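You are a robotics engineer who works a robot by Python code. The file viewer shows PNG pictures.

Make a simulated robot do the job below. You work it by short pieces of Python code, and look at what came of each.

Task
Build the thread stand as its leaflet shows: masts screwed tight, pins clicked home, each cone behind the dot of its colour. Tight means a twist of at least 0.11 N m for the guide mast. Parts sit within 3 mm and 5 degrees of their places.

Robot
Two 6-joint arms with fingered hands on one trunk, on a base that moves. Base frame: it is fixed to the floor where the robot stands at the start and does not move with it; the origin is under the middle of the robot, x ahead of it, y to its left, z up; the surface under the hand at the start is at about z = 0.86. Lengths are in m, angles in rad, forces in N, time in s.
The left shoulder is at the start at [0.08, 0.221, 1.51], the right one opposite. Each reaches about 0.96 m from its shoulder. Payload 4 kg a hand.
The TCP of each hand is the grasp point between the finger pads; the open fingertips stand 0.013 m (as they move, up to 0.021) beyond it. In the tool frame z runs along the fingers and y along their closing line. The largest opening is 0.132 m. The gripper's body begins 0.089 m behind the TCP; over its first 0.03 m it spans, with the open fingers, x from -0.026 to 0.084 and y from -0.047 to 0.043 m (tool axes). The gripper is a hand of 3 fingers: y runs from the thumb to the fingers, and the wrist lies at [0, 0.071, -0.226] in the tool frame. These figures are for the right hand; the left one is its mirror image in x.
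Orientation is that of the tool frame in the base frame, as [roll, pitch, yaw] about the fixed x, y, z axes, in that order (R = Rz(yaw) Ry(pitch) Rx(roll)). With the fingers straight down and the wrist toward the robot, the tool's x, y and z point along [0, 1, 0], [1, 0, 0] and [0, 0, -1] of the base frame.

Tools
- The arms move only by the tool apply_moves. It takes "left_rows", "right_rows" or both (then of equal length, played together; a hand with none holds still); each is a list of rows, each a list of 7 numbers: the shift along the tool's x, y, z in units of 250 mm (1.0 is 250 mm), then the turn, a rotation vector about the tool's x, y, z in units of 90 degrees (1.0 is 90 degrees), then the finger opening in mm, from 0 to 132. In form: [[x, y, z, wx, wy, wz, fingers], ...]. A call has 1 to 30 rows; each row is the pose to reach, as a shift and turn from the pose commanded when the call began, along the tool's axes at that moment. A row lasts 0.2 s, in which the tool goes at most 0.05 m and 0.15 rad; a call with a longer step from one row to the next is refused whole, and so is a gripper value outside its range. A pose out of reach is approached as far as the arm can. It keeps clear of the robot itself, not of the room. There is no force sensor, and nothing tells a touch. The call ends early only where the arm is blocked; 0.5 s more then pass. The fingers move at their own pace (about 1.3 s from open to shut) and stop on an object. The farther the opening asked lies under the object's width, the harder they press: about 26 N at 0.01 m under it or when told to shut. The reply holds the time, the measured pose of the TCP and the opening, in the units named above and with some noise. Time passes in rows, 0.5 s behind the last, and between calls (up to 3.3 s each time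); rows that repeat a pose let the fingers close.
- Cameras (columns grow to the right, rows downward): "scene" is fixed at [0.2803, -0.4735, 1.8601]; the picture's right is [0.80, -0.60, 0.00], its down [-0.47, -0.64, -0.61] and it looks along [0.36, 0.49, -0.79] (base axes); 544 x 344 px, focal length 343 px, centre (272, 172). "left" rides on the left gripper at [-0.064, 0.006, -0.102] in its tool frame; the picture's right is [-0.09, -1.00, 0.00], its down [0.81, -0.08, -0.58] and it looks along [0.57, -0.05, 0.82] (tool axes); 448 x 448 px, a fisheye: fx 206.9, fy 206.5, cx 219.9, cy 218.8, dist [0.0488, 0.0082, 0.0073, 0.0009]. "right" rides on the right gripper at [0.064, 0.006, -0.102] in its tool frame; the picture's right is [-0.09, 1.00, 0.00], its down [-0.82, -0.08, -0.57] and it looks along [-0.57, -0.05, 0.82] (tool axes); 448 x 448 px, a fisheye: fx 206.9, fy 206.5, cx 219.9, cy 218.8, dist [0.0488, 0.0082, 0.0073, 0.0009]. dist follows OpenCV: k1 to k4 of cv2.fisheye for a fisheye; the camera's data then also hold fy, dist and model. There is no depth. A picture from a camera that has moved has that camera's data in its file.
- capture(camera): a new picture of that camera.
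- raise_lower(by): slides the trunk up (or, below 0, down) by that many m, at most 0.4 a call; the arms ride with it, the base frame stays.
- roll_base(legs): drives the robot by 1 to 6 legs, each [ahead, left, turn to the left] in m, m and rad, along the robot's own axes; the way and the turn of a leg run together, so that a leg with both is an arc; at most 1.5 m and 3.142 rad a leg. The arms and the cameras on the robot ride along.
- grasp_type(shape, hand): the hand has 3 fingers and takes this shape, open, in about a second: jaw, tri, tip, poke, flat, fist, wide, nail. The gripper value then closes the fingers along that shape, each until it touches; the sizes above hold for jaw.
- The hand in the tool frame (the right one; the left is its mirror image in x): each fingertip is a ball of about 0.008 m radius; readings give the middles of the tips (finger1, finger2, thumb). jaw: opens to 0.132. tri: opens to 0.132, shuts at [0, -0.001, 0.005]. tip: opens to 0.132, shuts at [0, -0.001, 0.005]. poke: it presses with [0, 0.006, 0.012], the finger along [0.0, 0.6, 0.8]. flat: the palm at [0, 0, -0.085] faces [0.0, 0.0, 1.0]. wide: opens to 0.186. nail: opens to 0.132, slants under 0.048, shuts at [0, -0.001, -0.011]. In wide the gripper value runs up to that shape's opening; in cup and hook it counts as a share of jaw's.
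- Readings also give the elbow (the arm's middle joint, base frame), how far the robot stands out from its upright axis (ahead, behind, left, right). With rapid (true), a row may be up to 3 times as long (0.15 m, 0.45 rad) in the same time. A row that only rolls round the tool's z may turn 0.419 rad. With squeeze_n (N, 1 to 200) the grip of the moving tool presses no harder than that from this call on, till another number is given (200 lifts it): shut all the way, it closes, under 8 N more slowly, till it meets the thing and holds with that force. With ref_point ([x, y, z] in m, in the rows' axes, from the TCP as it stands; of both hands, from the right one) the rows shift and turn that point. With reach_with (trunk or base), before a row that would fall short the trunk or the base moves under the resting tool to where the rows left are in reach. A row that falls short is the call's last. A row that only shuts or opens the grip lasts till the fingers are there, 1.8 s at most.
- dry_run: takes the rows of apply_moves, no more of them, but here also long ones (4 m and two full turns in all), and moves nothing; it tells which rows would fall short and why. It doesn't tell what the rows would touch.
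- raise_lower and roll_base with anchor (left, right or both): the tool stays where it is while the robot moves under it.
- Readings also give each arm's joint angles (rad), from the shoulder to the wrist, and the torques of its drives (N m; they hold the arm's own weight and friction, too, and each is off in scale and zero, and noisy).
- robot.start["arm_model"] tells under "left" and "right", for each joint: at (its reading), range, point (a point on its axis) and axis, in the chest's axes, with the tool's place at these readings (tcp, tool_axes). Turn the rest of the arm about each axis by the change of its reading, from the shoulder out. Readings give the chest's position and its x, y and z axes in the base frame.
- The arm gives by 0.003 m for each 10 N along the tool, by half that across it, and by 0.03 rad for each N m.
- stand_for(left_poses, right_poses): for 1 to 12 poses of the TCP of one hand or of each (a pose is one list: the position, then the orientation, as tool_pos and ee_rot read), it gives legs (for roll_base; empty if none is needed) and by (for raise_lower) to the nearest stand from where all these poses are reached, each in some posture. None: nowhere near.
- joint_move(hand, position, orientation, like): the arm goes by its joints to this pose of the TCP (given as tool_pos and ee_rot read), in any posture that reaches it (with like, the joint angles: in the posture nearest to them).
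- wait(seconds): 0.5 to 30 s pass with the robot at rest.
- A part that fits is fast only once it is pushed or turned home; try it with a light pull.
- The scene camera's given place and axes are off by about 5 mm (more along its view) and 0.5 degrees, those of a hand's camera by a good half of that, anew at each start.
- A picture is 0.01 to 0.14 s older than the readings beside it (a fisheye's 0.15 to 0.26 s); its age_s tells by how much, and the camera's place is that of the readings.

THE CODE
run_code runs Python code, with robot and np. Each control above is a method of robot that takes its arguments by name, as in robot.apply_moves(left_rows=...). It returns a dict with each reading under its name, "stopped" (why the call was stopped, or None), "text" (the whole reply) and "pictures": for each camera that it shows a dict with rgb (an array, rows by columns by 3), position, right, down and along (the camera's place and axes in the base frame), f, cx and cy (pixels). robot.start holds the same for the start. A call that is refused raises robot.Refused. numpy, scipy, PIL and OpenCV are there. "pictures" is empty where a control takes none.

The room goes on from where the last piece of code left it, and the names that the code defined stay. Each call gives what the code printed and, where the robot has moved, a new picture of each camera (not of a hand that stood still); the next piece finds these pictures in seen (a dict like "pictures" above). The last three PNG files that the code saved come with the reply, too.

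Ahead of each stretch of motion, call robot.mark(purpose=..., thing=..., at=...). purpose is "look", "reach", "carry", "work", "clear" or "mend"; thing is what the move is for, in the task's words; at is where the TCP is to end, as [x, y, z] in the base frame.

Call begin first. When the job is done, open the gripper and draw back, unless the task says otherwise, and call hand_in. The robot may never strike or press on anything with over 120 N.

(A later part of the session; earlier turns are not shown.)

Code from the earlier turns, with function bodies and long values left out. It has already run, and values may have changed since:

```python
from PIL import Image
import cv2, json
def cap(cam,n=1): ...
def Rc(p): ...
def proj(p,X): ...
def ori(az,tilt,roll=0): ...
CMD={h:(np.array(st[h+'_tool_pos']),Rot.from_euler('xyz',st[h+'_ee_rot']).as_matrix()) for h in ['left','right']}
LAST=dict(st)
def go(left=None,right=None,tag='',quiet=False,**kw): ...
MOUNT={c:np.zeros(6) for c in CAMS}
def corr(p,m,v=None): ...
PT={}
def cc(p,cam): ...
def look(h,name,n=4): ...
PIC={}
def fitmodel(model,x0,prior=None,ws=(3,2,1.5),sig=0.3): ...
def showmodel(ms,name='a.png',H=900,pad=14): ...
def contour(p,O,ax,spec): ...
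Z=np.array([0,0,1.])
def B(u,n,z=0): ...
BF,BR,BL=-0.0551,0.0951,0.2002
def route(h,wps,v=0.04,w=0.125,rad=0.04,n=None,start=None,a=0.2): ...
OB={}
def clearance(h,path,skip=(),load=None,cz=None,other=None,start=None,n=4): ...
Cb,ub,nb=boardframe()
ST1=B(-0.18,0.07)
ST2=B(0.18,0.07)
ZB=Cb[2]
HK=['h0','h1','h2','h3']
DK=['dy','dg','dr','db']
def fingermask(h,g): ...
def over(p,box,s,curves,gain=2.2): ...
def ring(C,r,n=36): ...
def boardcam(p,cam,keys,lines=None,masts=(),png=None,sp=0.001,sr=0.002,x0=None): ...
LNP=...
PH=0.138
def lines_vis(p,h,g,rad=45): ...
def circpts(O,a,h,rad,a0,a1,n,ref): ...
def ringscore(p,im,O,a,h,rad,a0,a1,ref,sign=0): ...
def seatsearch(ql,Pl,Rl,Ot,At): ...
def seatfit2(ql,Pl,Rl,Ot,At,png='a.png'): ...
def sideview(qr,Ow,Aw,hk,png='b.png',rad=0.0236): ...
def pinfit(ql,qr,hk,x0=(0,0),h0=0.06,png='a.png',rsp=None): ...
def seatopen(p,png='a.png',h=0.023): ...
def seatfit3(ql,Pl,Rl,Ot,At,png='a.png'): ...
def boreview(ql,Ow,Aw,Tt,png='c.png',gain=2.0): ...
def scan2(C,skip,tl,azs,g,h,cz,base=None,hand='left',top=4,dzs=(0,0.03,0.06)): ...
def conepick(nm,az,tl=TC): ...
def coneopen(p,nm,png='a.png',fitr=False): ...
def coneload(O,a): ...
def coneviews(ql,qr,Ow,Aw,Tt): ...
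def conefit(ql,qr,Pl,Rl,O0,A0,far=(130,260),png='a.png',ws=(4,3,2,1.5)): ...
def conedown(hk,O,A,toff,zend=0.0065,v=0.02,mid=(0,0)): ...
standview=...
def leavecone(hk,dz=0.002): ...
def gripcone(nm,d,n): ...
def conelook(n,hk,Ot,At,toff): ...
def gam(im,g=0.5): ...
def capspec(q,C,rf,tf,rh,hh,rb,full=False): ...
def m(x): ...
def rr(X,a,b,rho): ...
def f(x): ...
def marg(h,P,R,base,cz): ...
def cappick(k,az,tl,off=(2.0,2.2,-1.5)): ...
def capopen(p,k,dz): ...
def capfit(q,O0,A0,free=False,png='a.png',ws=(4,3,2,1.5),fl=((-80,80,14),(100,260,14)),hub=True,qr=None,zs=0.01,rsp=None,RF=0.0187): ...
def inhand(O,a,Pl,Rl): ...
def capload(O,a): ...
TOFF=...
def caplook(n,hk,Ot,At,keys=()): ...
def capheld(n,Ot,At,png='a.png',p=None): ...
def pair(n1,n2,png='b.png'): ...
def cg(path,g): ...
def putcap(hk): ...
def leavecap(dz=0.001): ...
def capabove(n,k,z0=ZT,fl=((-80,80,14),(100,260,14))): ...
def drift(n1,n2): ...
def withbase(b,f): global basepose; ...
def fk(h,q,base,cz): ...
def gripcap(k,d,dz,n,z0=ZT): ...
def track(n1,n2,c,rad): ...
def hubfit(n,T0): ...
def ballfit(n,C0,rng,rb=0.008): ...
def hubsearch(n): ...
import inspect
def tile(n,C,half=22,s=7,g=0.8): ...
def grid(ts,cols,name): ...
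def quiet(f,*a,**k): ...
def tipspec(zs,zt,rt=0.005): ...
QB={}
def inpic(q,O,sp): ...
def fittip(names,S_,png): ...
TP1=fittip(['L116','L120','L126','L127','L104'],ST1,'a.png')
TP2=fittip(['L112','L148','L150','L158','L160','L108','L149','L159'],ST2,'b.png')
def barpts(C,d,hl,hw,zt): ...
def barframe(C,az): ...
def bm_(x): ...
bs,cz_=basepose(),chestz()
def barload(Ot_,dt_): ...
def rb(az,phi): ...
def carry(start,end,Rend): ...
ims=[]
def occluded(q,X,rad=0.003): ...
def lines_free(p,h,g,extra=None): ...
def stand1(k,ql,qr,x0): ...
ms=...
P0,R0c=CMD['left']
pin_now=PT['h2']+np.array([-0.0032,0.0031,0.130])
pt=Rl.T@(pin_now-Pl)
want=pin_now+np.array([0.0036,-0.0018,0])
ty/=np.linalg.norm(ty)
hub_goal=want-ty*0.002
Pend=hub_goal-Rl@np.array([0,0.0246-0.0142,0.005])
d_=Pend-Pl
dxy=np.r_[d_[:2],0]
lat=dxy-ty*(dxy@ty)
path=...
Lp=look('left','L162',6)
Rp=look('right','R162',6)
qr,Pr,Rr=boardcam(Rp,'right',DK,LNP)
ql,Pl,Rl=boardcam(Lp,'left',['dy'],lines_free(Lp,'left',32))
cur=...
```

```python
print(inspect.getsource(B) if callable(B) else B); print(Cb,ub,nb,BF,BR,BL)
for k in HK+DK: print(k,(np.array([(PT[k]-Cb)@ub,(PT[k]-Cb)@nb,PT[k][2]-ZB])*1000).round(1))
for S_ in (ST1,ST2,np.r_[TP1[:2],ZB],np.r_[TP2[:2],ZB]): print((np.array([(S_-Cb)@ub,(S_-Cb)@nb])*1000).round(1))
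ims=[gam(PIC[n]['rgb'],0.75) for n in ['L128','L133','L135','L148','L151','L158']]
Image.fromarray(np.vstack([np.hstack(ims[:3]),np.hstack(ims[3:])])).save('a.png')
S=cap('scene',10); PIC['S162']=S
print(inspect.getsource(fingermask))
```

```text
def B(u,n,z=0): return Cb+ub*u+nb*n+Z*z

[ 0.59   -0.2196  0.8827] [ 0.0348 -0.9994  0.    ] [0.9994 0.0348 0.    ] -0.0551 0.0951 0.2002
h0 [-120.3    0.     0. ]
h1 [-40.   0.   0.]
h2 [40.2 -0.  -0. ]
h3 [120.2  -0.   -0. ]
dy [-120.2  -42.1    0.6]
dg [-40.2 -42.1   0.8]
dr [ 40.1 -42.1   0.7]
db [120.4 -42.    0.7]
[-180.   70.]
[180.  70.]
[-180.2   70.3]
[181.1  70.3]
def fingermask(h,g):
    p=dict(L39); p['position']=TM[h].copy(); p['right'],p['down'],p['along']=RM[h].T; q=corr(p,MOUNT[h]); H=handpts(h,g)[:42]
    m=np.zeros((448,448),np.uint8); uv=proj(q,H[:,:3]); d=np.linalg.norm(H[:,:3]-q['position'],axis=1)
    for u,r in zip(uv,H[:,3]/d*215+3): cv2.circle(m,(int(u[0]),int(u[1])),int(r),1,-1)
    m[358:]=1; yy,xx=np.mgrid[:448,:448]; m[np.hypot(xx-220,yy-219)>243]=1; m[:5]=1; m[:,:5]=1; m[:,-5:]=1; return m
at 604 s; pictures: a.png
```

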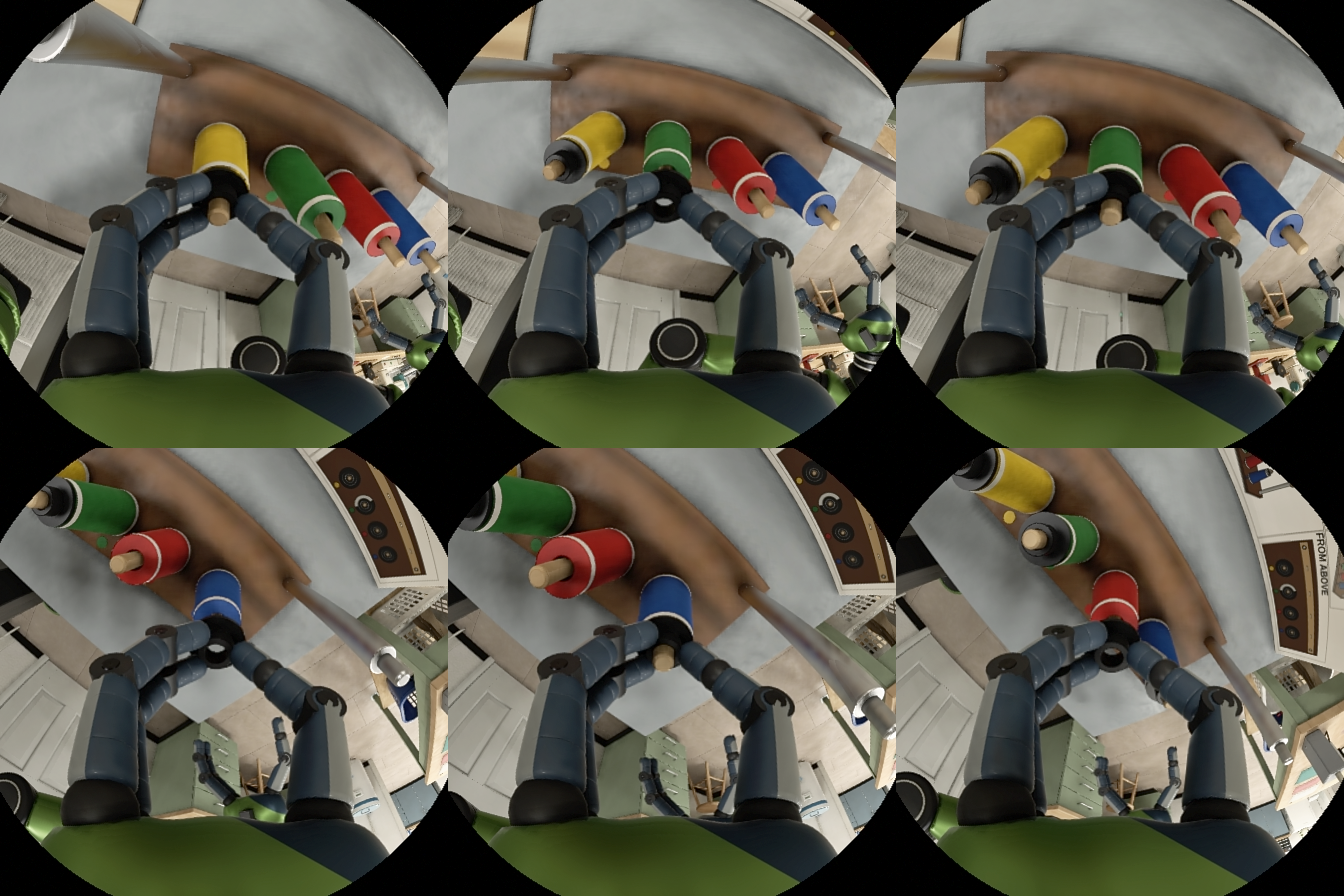

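```python
def occl2(q,X,skip=None,rad=0.002,tmax=0.97):
    t=np.linspace(0.02,tmax,150)[:,None]; S_=q['position']+(np.array(X)-q['position'])*t; h=S_[:,2]-ZB
    for k in HK:
        if k==skip: continue
        rr_=np.where(h<0.114,0.029-0.009*h/0.11,np.where(h<0.128,0.0106,np.where(h<0.138,0.006,-1)))
        if ((np.hypot(*(S_[:,:2]-PT[k][:2]).T)<rr_+rad)&(h>0)).any(): return True
    return False
def viewmask(n,g,held=False):
    m=fingermask('left' if n[0]=='L' else 'right',g).copy().astype(np.uint8)
    if held: cv2.circle(m,(216,198),36,1,-1)
    return m
def vis(q,m,X,skip=None):
    X=np.atleast_2d(X); uv=proj(q,X).round().astype(int)
    if (uv<3).any() or (uv>444).any(): return False
    return not(m[uv[:,1],uv[:,0]].any() or any(occl2(q,x,skip) for x in X))
def features(n,g,held=False,pins=(),extra=None):
    h='left' if n[0]=='L' else 'right'; p=PIC[n]; q=cc(p,h); m=viewmask(n,g,held)
    if extra is not None: m|=extra
    F={'lines':lines_free(p,h,g,m) if h=='left' else LNP,'dots':[k for k in DK if (h=='right' or vis(q,m,ring(PT[k],0.0085,8)))],'masts':[],'pins':[]}
    if h=='left':
        for j,S_ in enumerate((ST1,ST2)):
            sp=[('s',h0,0.009,h0+0.012,0.009,s,3) for h0 in np.arange(0.008,0.17,0.02) for s in(1,-1)]+[('s',0.188,0.005,0.199,0.005,s,5) for s in(1,-1)]
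            keep=[]
            for s in sp:
                uv=contour(q,S_,Z,[s])[0].round().astype(int)
                if (uv>3).all() and (uv<444).all() and not m[uv[:,1],uv[:,0]].any() and not occl2(q,S_+Z*s[1],rad=0.009): keep.append(s)
            if keep: F['masts'].append((j,keep))
    for k in pins: F['pins'].append(k)
    return F
VW={'L133':(14,True,['h0']),'L135':(14,True,['h0']),'L120':(14,True,[]),'L127':(14,True,[]),'L148':(14,True,['h1']),'L150':(14,True,[]),'L158':(14,True,['h1']),'L159':(14,True,['h1']),'L160':(14,True,['h1']),'L161':(32,False,['h1','h3']),'L162':(32,False,['h1','h2','h3']),'R158':(110,False,['h0','h1','h3']),'R162':(110,False,['h0','h2','h3'])}
FT={n:features(n,*v) for n,v in VW.items()}
print({n:(len(f['lines']),f['dots'],[(j,len(k)) for j,k in f['masts']]) for n,f in FT.items()})
def standmodel(x,names,only=None):
    o=[]
    for i,n in enumerate(names):
        h='left' if n[0]=='L' else 'right'; q=corr(PIC[n],MOUNT[h],x[12+6*i:18+6*i]); F=FT[n]
        if only is None:
            o.append((q,Cb,Z,F['lines'])); o+=[(q,PT[k],Z,[('c',0,0.0079,0,330,12)]) for k in F['dots']]
            for j,sp in F['masts']:
                S_=(ST1,ST2)[j]; ax=np.r_[x[2*j:2*j+2]/0.195,1]; o.append((q,S_,ax,sp))
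        for k in F['pins']:
            j=int(k[1]); ax=np.r_[x[4+2*j:6+2*j]/0.131,1]; o.append((q,PT[k],ax,[('s',0.1275,0.006,0.134,0.006,s,5) for s in(1,-1)]))
    return o
names=list(VW); x0=np.zeros(12+6*len(names)); x0[6:8]=[0.0005,0.002]
for i,n in enumerate(names):
    h='left' if n[0]=='L' else 'right'
    if h=='left': x0[12+6*i:15+6*i]=Rc(PIC[n]).T@np.array([-0.0016,-0.0003,0])
xm=x0.copy()
def pri_(x): return np.r_[((x[12:]-xm[12:]).reshape(-1,6)/[.001,.001,.001,.002,.002,.002]).ravel(),x[:12]/0.004]
import time; t0=time.time()
x,sd,e=fitmodel(lambda x:standmodel(x,names),x0,prior=pri_,ws=(2.5,1.5)); print(time.time()-t0,e)
for i,k in enumerate(['mast1','mast2']+HK): print(k,(x[2*i:2*i+2]*1000).round(1),(sd[2*i:2*i+2]*1000).round(1))
print(((x[12:]-xm[12:]).reshape(-1,6)*1000).round(1)); XS=x.copy()
```

```text
{'L133': (27, [], [(0, 13), (1, 11)]), 'L135': (26, [], [(0, 11), (1, 8)]), 'L120': (27, [], [(0, 20), (1, 7)]), 'L127': (28, [], [(0, 20), (1, 7)]), 'L148': (18, [], [(1, 20)]), 'L150': (17, [], [(1, 20)]), 'L158': (20, [], [(1, 20)]), 'L159': (19, [], [(1, 20)]), 'L160': (18, [], [(1, 20)]), 'L161': (19, [], [(1, 17)]), 'L162': (16, [], [(1, 15)]), 'R158': (4, ['dy', 'dg', 'dr', 'db'], []), 'R162': (4, ['dy', 'dg', 'dr', 'db'], [])}
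1177.298302412033 0.09974729152072655
mast1 [-0.2  0.6] [0.2 0.3]
mast2 [ 0.4 -2.2] [0.1 0.5]
h0 [-1.3 -0.3] [0.3 0.3]
h1 [-0.1  2.7] [0.2 0.3]
h2 [-0.5 -1.8] [0.4 0.5]
h3 [1.2 2.6] [0.3 0.6]
[[-1.1  0.6  0.3 -2.5  4.3  2.4]
 [ 1.4  1.3  0.5 -0.9 -4.5 -2.7]
 [-2.   0.7 -0.5  0.  -0.8 -1.6]
 [-1.1  0.  -0.1 -0.4 -0.5  0.6]
 [ 0.3  0.7  1.6 -2.5  1.6 -1.6]
 [ 0.9  1.1 -0.2 -0.9  2.7 -1.5]
 [-0.7  0.6 -0.4  0.  -0.6  0.3]
 [-0.9 -0.4  0.1 -0.2 -0.6 -0.8]
 [ 0.4 -0.8 -0.7  1.5 -0.7 -1. ]
 [ 0.1 -0.7  2.9  1.  -0.6 -0.8]
 [ 0.   0.3  0.5 -1.2 -2.6 -0.5]
 [ 0.5 -1.1 -0.5  0.3  0.7 -0.8]
 [ 0.1 -0.7 -0.5 -0.2  0.4 -0.1]]
at 604 s; pictures: none, as the robot has not moved
```

```python
for i,n in enumerate(names): QB[n]=corr(PIC[n],MOUNT['left' if n[0]=='L' else 'right'],XS[12+6*i:18+6*i])
ts=[]
for n,k in [('L148','h1'),('L158','h1'),('L161','h1'),('L162','h1'),('R158','h1'),('L133','h0'),('L161','h3'),('L162','h3'),('R162','h3'),('L162','h2')]:
    q=QB[n]; u=proj(q,PT[k]+Z*0.118)[0].round().astype(int); hf=45 if n[0]=='L' else 18
    box=(max(0,u[0]-hf),max(0,u[1]-hf)); box=box+(box[0]+2*hf,box[1]+2*hf)
    ts.append(over(dict(q,rgb=gam(q['rgb'],0.6)),box,360//(2*hf),[(ring(PT[k]+Z*0.113,0.019),(0,255,255)),(ring(PT[k]+Z*0.126,0.0106),(255,255,0)),(ring(PT[k]+Z*0.137,0.0048,20),(255,0,0))],1.0))
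grid(ts,5,'a.png')
```

```text
at 604 s; pictures: a.png
```

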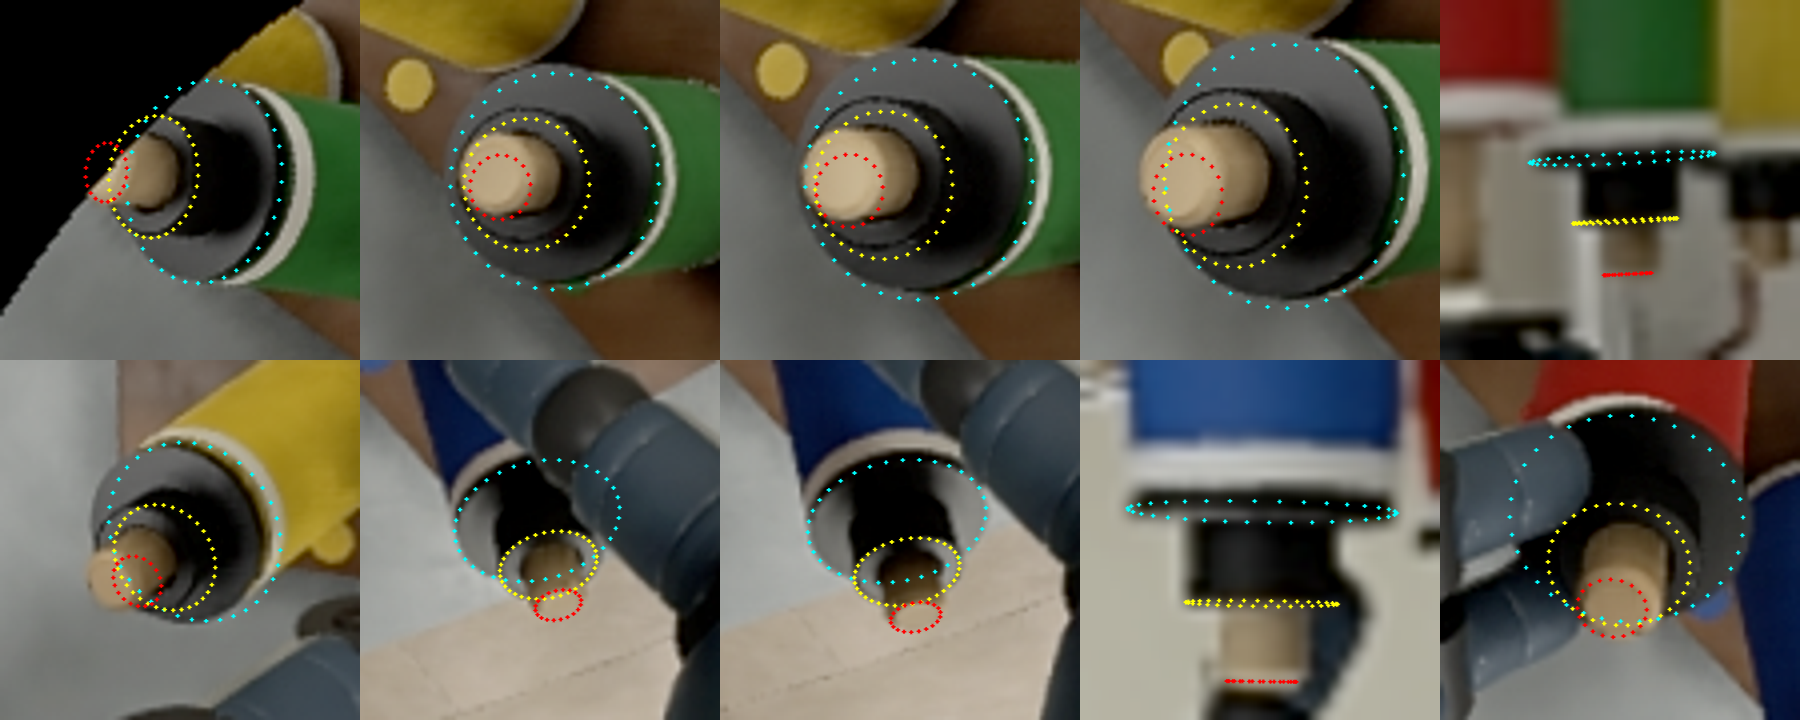

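```python
P0,R0c=CMD['left']
up_=[(P0+ty*0.004+Z*0.002,R0c,32),(P0+ty*0.008+Z*0.012,R0c,32),(P0+ty*0.009+Z*0.030,R0c,33)]
wps=[((0.590,-0.252,1.058),ori(52,0),34),((0.568,-0.185,1.062),ori(56,0),36)]
path=up_+route('left',wps,v=0.035,rad=0.02,start=up_[-1],a=0.4)
clearance('left',path,skip=('capon2','p1','cone2')); print(len(path))
robot.mark(purpose='clear',thing='cap on the red cone',at=list(map(float,path[-1][0])))
r=go(left=path,tag='leave h2')
Lp=look('left','L163',8); Rp=look('right','R163',8); S=cap('scene',10); PIC['S163']=S
qr,Pr,Rr=boardcam(Rp,'right',DK,LNP); QB['R163']=qr; standview(qr)
F_=features('L163',36); print(F_['dots'],len(F_['lines']))
ql,Pl,Rl=boardcam(Lp,'left',F_['dots'],F_['lines'],png='a.png'); QB['L163']=ql
cur=[]
for k in HK: cur+=[(ring(PT[k]+Z*0.137,0.0048),(255,0,0)),(ring(PT[k]+Z*0.113,0.019),(0,255,255)),(ring(PT[k]+Z*0.005,0.028),(255,255,0))]
Image.fromarray(over(dict(ql,rgb=gam(ql['rgb'],0.7)),(130,0,350,280),4,cur,1.0)).save('c.png')
```

```text
left gaps mm [('p2', 31, 6), ('capon1', 33, 0), ('cone1', 34, 0), ('capon3', 40, 0)]
7
left meas [ 0.5679 -0.1856  1.0614] err mm [-0.1 -0.6 -0.6] rot err mrad [ 4.8 -0.1  1.2] grip 0.0353 q [-0.56  0.69  0.    1.67 -0.38 -1.74 -2.72] tq [-1.75, 26.68, -0.87, 5.98, -0.67, 0.33, -0.3]
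t 606.0 chest [0.1187, 0.2194, 1.3409]
L163 tcp [ 0.5687 -0.1863  1.0603] off cmd mm [ 0.7 -1.3 -1.7] mrad [ 3.6 -0.6  1.1] | reading-cam [-0.8  0.7  1.1]
R163 tcp [ 0.468  -0.5008  0.953 ] off cmd mm [-2.  -0.8  2. ] mrad [-3.6 -5.  -3.1] | reading-cam [ 0.2 -1.3 -0.4]
d [ 0.  -0.6 -0.6 -0.   0.5  0.6] err 0.07 tcp-cmd [-2.4 -1.5  1.7] mrad [-3.3 -4.3 -3. ]
['dr'] 40
d [-0.4  1.   1.6 -1.1 -1.5 -0.4] err 0.08 tcp-cmd [-0.7 -2.6 -2.4] mrad [3.4 1.2 0.6]
at 606 s; pictures: scene, left, b.png, a.png, c.png
```

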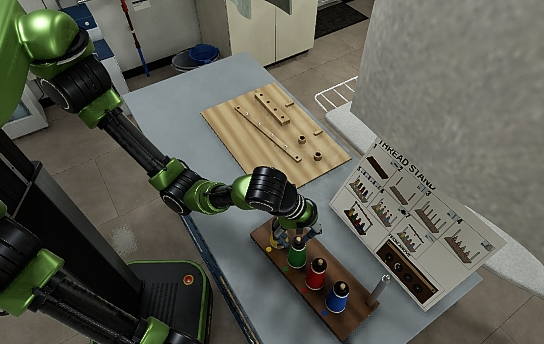

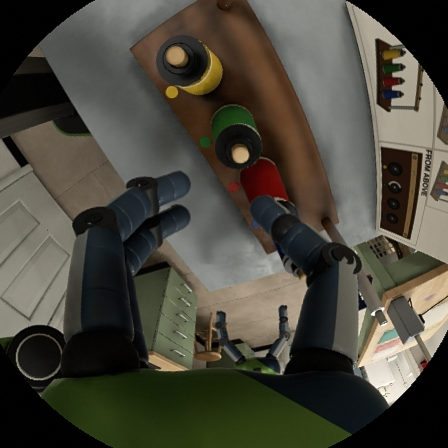

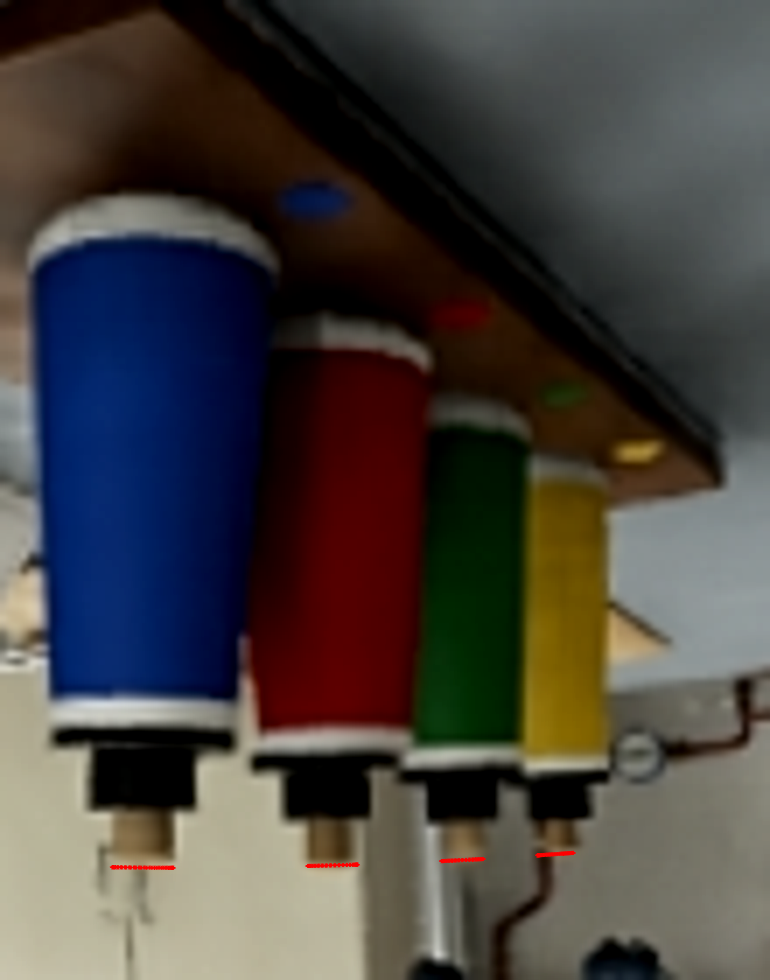

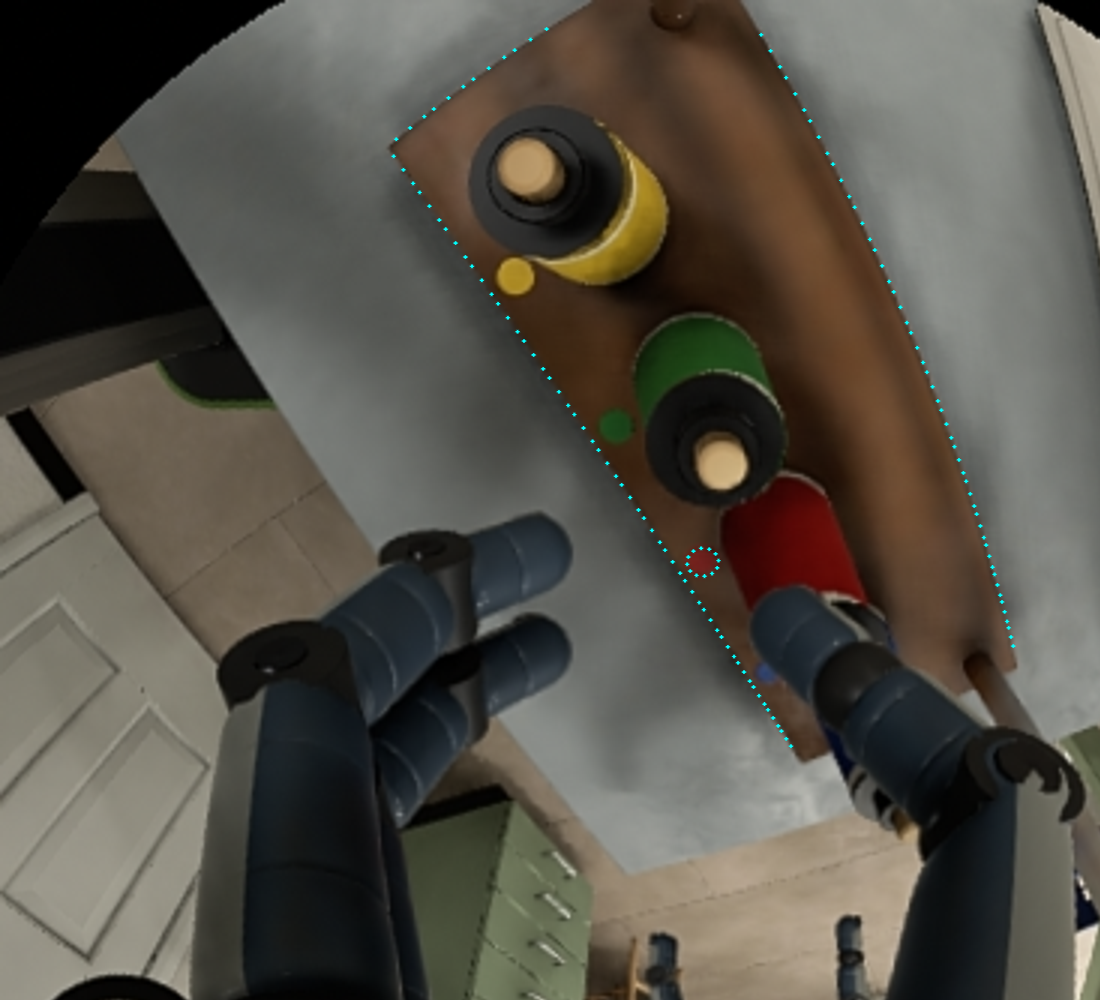

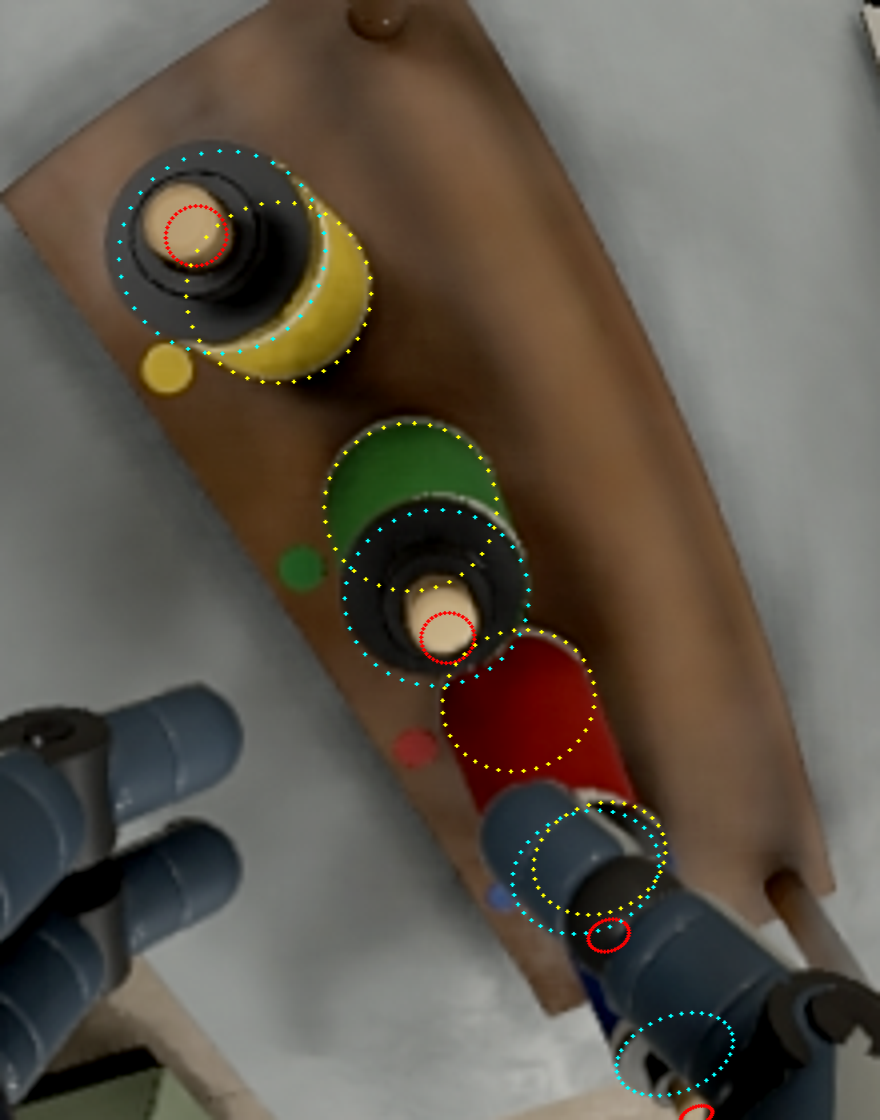

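```python
ql,Pl,Rl=boardcam(Lp,'left',['dy','dg','dr'],F_['lines']); QB['L163']=ql
def capxy(q,k,x0,arcs=((0,350,36),),hz=0.113):
    m=lambda x:[(q,PT[k]+np.r_[x[:2],0],Z,[('c',hz,x[2],*a) for a in arcs])]
    x,sd,e=fitmodel(m,np.r_[x0,0.019],ws=(3,2,1.5,1.2)); print(k,'flange',(x*1000).round(2),round(e,2)); return m(x)
def pinxy(q,k,x0):
    m=lambda x:[(q,PT[k]+np.r_[x[:2],0],Z,[('c',0.1355,x[2],100,260,12),('s',0.128,x[2],0.135,x[2],1,4),('s',0.128,x[2],0.135,x[2],-1,4)])]
    x,sd,e=fitmodel(m,np.r_[x0,0.006],ws=(2.5,2,1.5,1.2)); print(k,'pin',(x*1000).round(2),round(e,2)); return m(x)
def conexy(q,k,x0):
    m=lambda x:[(q,PT[k]+np.r_[x[:2],0],Z,[('c',0.002,x[2],-80,80,20)])]
    x,sd,e=fitmodel(m,np.r_[x0,0.029],prior=lambda x:[(x[2]-0.0285)/0.0002],ws=(2,1.5,1.2)); print(k,'cone foot',(x*1000).round(2),round(e,2)); return m(x)
ms=capxy(ql,'h0',[-.001,.003])+capxy(ql,'h1',[0,.003])+pinxy(ql,'h0',[-.001,.003])+pinxy(ql,'h1',[0,.003])+conexy(ql,'h0',[0,0.])+conexy(ql,'h1',[0,0.001])
showmodel(ms,'a.png',H=320,pad=6)
qs=cc(S,'scene'); u=proj(qs,PT['h2']+Z*0.06)[0].round().astype(int)
cur=[(ring(PT[k],0.0079,16),(255,255,255)) for k in DK]
for k in HK: cur+=[(ring(PT[k]+Z*0.137,0.006,16),(255,0,0)),(ring(PT[k]+Z*0.113,0.019),(0,255,255)),(ring(PT[k]+Z*0.003,0.0285),(255,255,0))]
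Image.fromarray(over(dict(qs,rgb=gam(qs['rgb'],0.7)),(u[0]-55,u[1]-50,u[0]+75,u[1]+50),10,cur+[(ring(np.r_[TP2[:2],1.085],0.005,12),(255,0,0))],1.0)).save('b.png')
```

```text
d [-0.4  1.   1.6 -1.1 -1.5 -0.5] err 0.07 tcp-cmd [-0.7 -2.6 -2.4] mrad [3.4 1.3 0.6]
h0 flange [-1.35  2.81 19.22] 0.17
h1 flange [ 0.27  2.28 19.09] 0.13
h0 pin [-0.96  3.53  5.96] 0.05
h1 pin [0.54 2.57 5.94] 0.04
h0 cone foot [ 0.09  1.67 28.45] 0.07
h1 cone foot [ 1.11  1.21 28.46] 0.1
at 606 s; pictures: a.png, b.png
```

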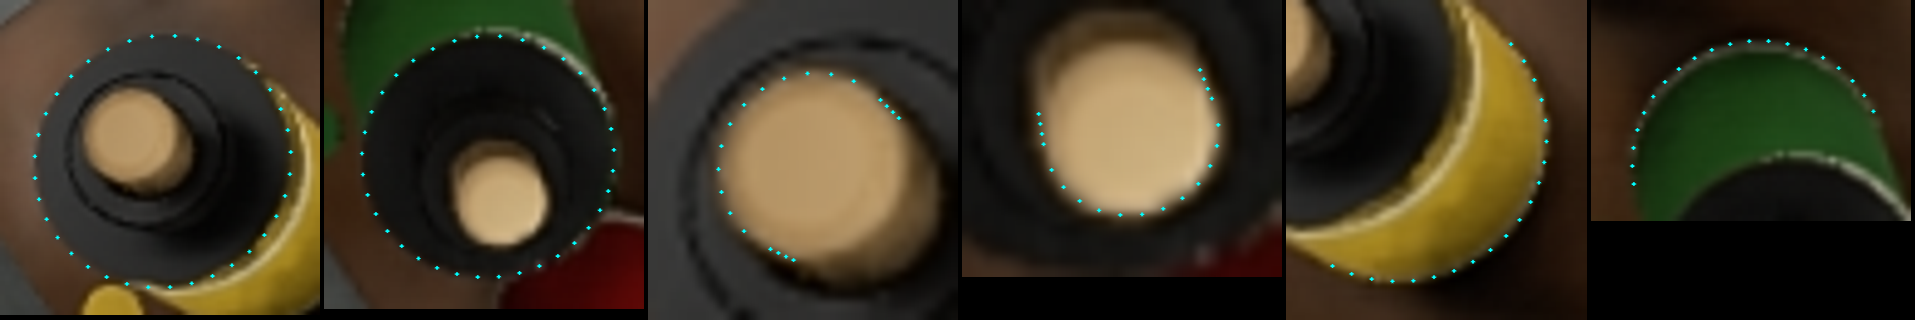

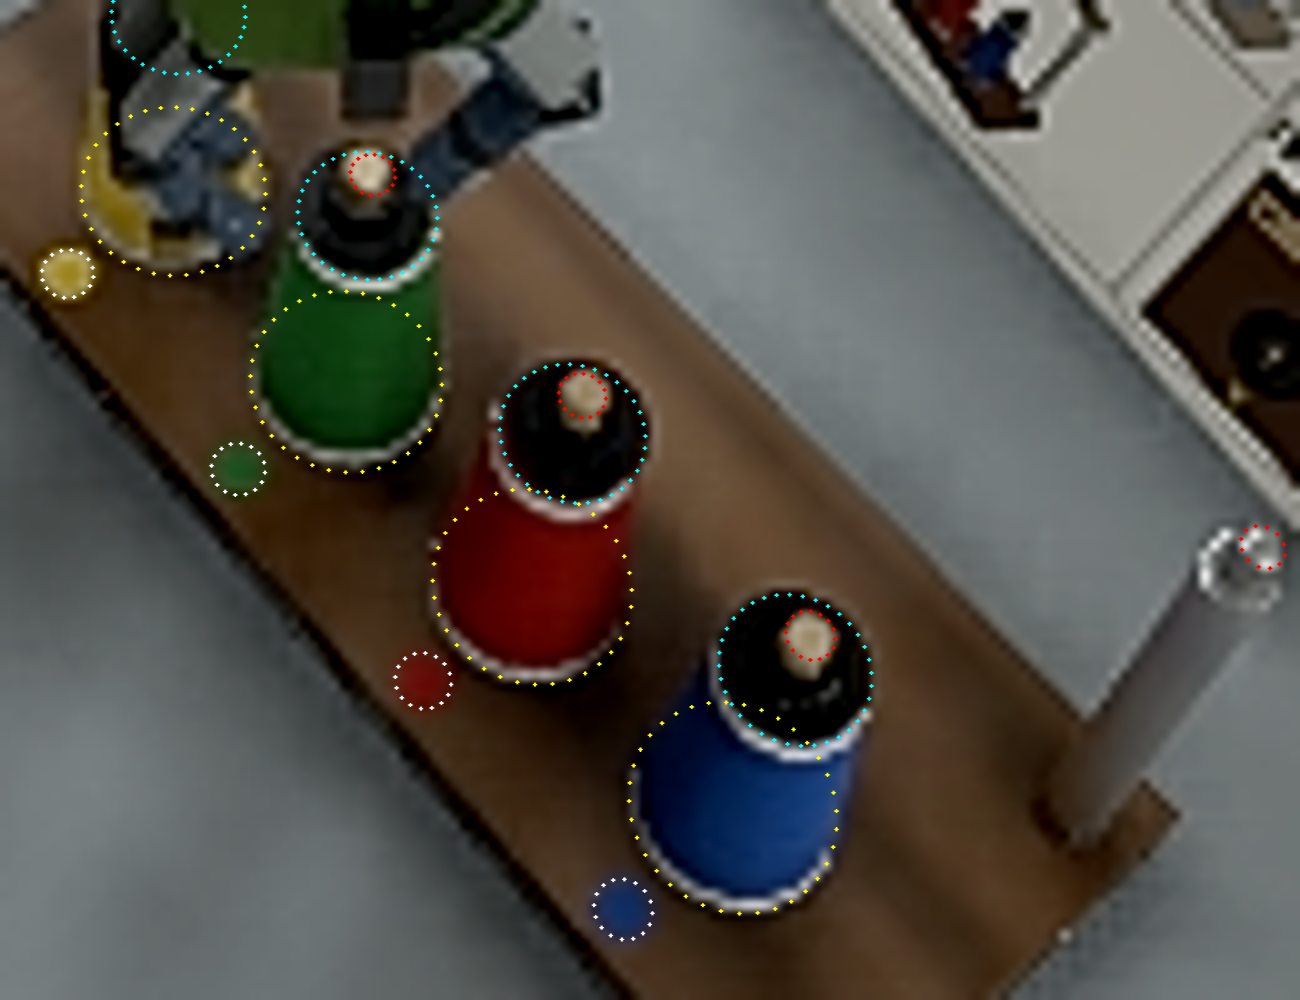

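```python
OFFN=np.array([-0.0009,-0.0018,0]); RN=ori(56,0)
def unit(a): return np.array([np.cos(np.radians(a)),np.sin(np.radians(a)),0])
def nudgepose(k,off,ball,R,z,beyond=0.0007):
    u=np.r_[off,0]/np.linalg.norm(off); c=PT[k]+u*(0.0186-beyond); P=c-R@np.array(ball)-OFFN; P[2]=z; return P,u
Pe,u_=nudgepose('h1',[0.0003,0.0023],(0,-0.026,0.004),RN,1.0128); Ps=Pe+u_*0.0085
P0,R0c=CMD['left']; print(Pe,Ps)
path=route('left',[(np.r_[Ps[:2]+u_[:2]*0.002,1.048],RN,36),(Ps,RN,36)],v=0.028,rad=0.01,a=0.45)+[(Ps+(Pe-Ps)*s,RN,36) for s in (0.4,0.75,1.0)]
OB2=dict(OB); print(len(path)); clearance('left',path[:-3],n=6)
print([round(marg('left',p[0],p[1],bs,cz_)[0]) for p in path])
Pe0,u0=nudgepose('h0',[-0.00135,0.0028],(-0.012,0.026,0.005),RN,1.0138); print(Pe0, marg('left',Pe0,RN,bs,cz_)); clearance('left',[(Pe0+u0*0.008,RN,36)],start=(Pe0+u0*0.008+Z*0.03,RN,36),n=6)
```

```text
[ 0.5703 -0.1455  1.0128] [ 0.5714 -0.1371  1.0128]
8
left gaps mm [('capon1', 7, 4), ('capon0', 10, 4), ('cone1', 10, 4), ('p2', 11, 4), ('cone0', 12, 4), ('p3', 18, 3)]
[53, 50, 47, 50, 52, 53, 53, 54]
[ 0.5938 -0.1059  1.0138] (np.float64(40.07117593472911), array([-0.4431,  0.487 ,  0.    ,  1.8599, -0.305 , -1.7011, -2.8016]))
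left gaps mm [('capon0', 6, 0), ('cone0', 9, 0), ('p3', 10, 0), ('mast1', 20, 0), ('capon1', 45, 0), ('cone1', 45, 0)]
at 606 s; pictures: none, as the robot has not moved
```

```python
robot.mark(purpose='mend',thing='cap and pin of the green cone, 2 mm off',at=list(map(float,Pe)))
r=go(left=path,tag='nudge h1')
Lp=look('left','L164',8); Rp=look('right','R164',8); S=cap('scene',10); PIC['S164']=S
qr,Pr,Rr=boardcam(Rp,'right',DK,LNP); QB['R164']=qr; standview(qr)
F_=features('L164',36); print(F_['dots'],len(F_['lines']))
ql,Pl,Rl=boardcam(Lp,'left',F_['dots'],F_['lines']); QB['L164']=ql
def capover(ql,box,s,name='c.png'):
    cur=[]
    for k in HK: cur+=[(ring(PT[k]+Z*0.137,0.0048),(255,0,0)),(ring(PT[k]+Z*0.113,0.019),(0,255,255)),(ring(PT[k]+Z*0.003,0.0285),(255,255,0))]
    Image.fromarray(over(dict(ql,rgb=gam(ql['rgb'],0.7)),box,s,cur,1.0)).save(name)
def sceneover(S,name='d.png'):
    qs=cc(S,'scene'); u=proj(qs,PT['h2']+Z*0.06)[0].round().astype(int); cur=[(ring(PT[k],0.0079,16),(255,255,255)) for k in DK]
    for k in HK: cur+=[(ring(PT[k]+Z*0.137,0.006,16),(255,0,0)),(ring(PT[k]+Z*0.113,0.019),(0,255,255))]
    Image.fromarray(over(dict(qs,rgb=gam(qs['rgb'],0.7)),(u[0]-60,u[1]-70,u[0]+50,u[1]+50),9,cur,1.0)).save(name)
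capover(ql,(120,40,360,300),4); sceneover(S)
```

```text
left meas [ 0.5704 -0.1466  1.0131] err mm [ 0.1 -1.1  0.3] rot err mrad [5.9 1.6 1.2] grip 0.0353 q [-0.53  0.53  0.    1.78 -0.36 -1.7  -2.73] tq [-1.73, 24.55, -0.86, 5.5, -0.59, 0.51, -0.24]
t 607.9 chest [0.1187, 0.2197, 1.3409]
L164 tcp [ 0.5718 -0.1457  1.0112] off cmd mm [ 1.5 -0.2 -1.6] mrad [4.3 0.3 1. ] | reading-cam [-1.4 -0.9  1.9]
R164 tcp [ 0.4681 -0.5006  0.953 ] off cmd mm [-1.9 -0.6  2. ] mrad [-3.7 -4.9 -3.1] | reading-cam [ 0.1 -1.3 -0.4]
d [-0.  -0.5 -0.6  0.4  0.7  0.5] err 0.08 tcp-cmd [-2.3 -1.3  1.8] mrad [-3.7 -4.  -2.7]
['dg'] 36
d [-1.6  1.4 -0.3  1.3 -2.  -1. ] err 0.09 tcp-cmd [-0.4 -0.1 -0.6] mrad [6.5 1.7 0.7]
at 608 s; pictures: scene, left, b.png, c.png, d.png
```

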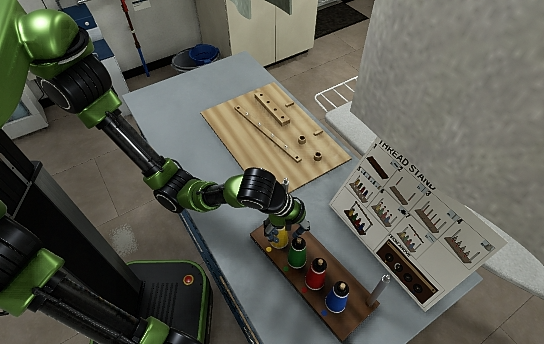

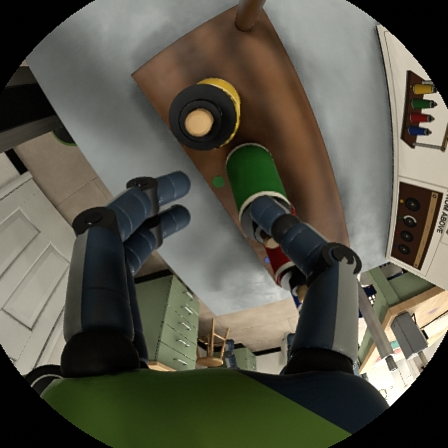

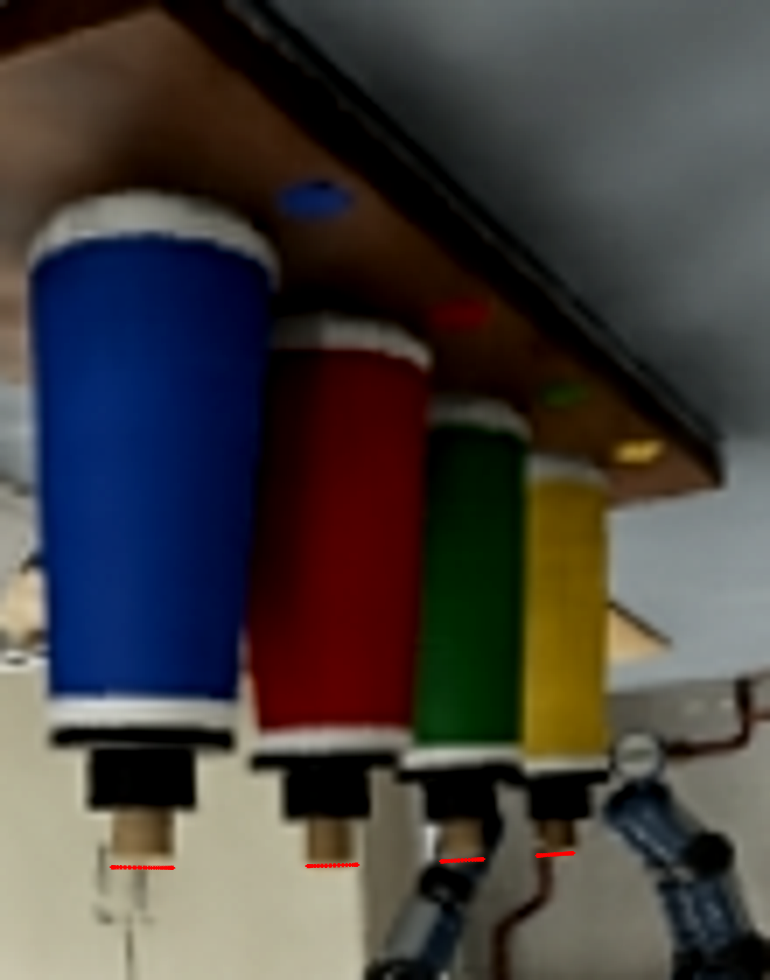

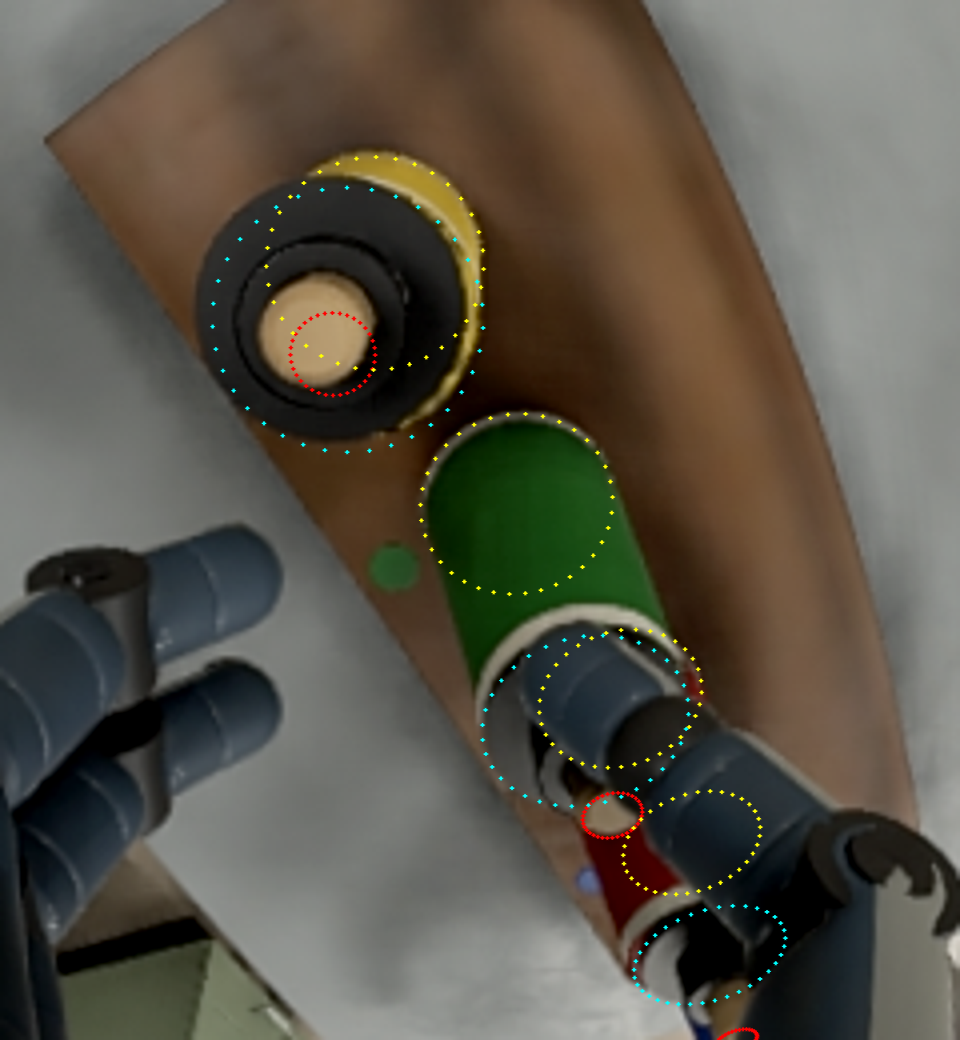

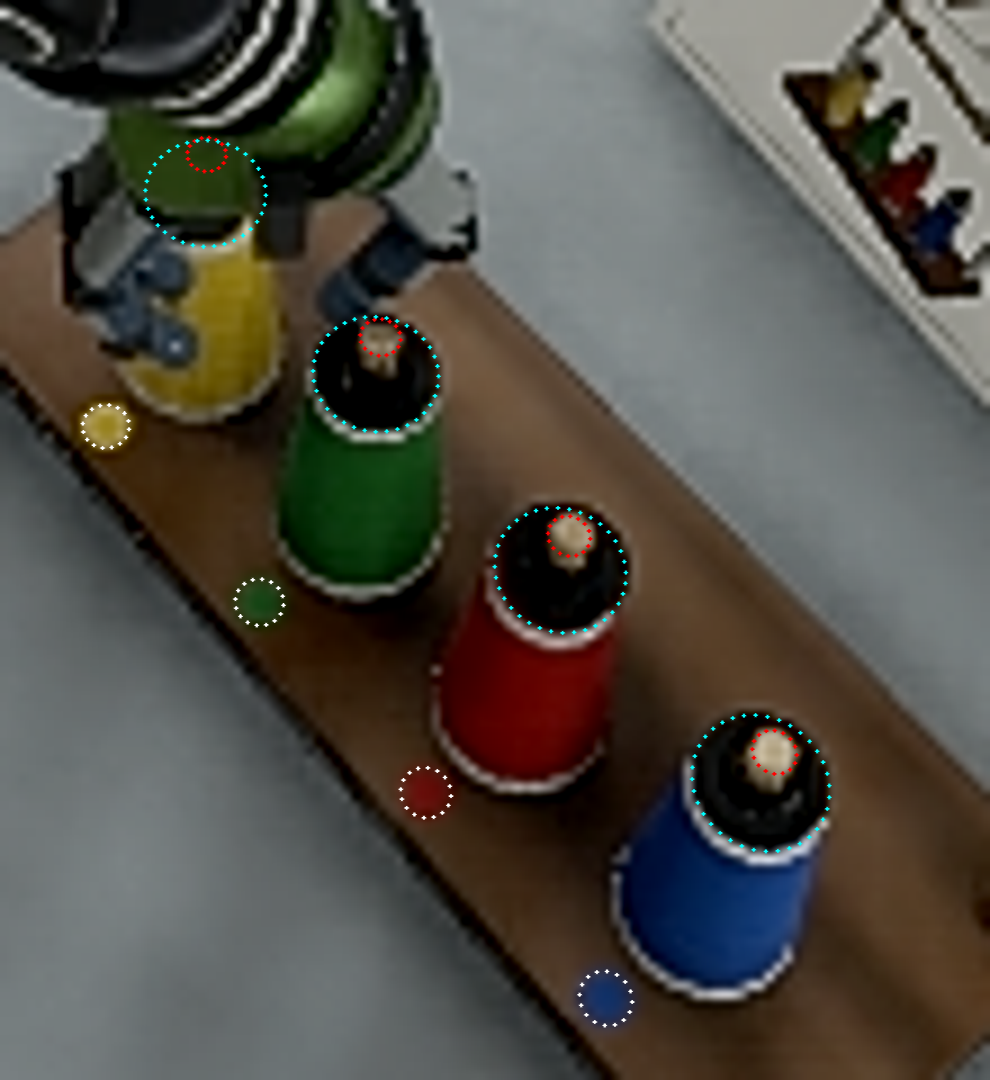

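```python
_=capxy(ql,'h0',[-.001,.003]); _=pinxy(ql,'h0',[-.001,.003])
OFFN=np.array([-0.0007,-0.0004,0])
Pe0,u0=nudgepose('h0',[-0.0014,0.0028],(-0.012,0.0258,0.005),RN,1.0133); Ps0=Pe0+u0*0.0085
P0,R0c=CMD['left']
path=route('left',[(P0+np.array([0.001,0.006,0.008]),RN,36),(P0+np.array([0.003,0.012,0.034]),RN,36),(np.r_[Ps0[:2],1.048],RN,36),(Ps0,RN,36)],v=0.028,rad=0.009,a=0.35)+[(Ps0+(Pe0-Ps0)*s,RN,36) for s in (0.4,0.75,1.0)]
print(len(path)); clearance('left',path[1:-3],n=6,start=path[0])
robot.mark(purpose='mend',thing='cap and pin of the yellow cone, 3 mm off',at=list(map(float,Pe0)))
r=go(left=path,tag='nudge h0')
Lp=look('left','L165',8); Rp=look('right','R165',8); S=cap('scene',10); PIC['S165']=S
qr,Pr,Rr=boardcam(Rp,'right',DK,LNP); QB['R165']=qr; standview(qr)
F_=features('L165',36); print(F_['dots'],len(F_['lines']))
ql,Pl,Rl=boardcam(Lp,'left',F_['dots'],F_['lines']); QB['L165']=ql
capover(ql,(120,100,320,320),5); sceneover(S)
```

```text
h0 flange [-1.32  2.55 19.13] 0.09
h0 pin [-0.95  2.95  6.05] 0.07
9
left gaps mm [('capon0', 5, 4), ('cone0', 9, 4), ('p3', 11, 3), ('p2', 15, 0), ('capon1', 17, 0), ('mast1', 20, 4)]
left meas [ 0.5931 -0.1076  1.014 ] err mm [-0.1 -0.3  0.7] rot err mrad [5.9 1.6 1.2] grip 0.0356 q [-0.45  0.48  0.    1.88 -0.31 -1.71 -2.8 ] tq [-1.62, 23.49, -0.88, 5.52, -0.6, 0.5, -0.2]
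t 610.0 chest [0.1176, 0.2204, 1.3395]
L165 tcp [ 0.5943 -0.1087  1.0124] off cmd mm [ 1.  -1.4 -0.9] mrad [4.3 0.  1.3] | reading-cam [-1.2  1.1  1.6]
R165 tcp [ 0.468  -0.5006  0.9531] off cmd mm [-2.  -0.6  2.1] mrad [-3.8 -4.9 -3.1] | reading-cam [ 0.2 -1.3 -0.4]
d [ 0.  -0.5 -0.6  0.2  0.5  0.7] err 0.08 tcp-cmd [-2.4 -1.3  1.9] mrad [-3.6 -4.1 -3. ]
[] 24
d [-1.5  0.1  0.3  0.6 -1.9 -0.8] err 0.07 tcp-cmd [-0.6 -0.7 -1.1] mrad [5.8 1.5 0.9]
at 610 s; pictures: scene, left, b.png, c.png, d.png
```

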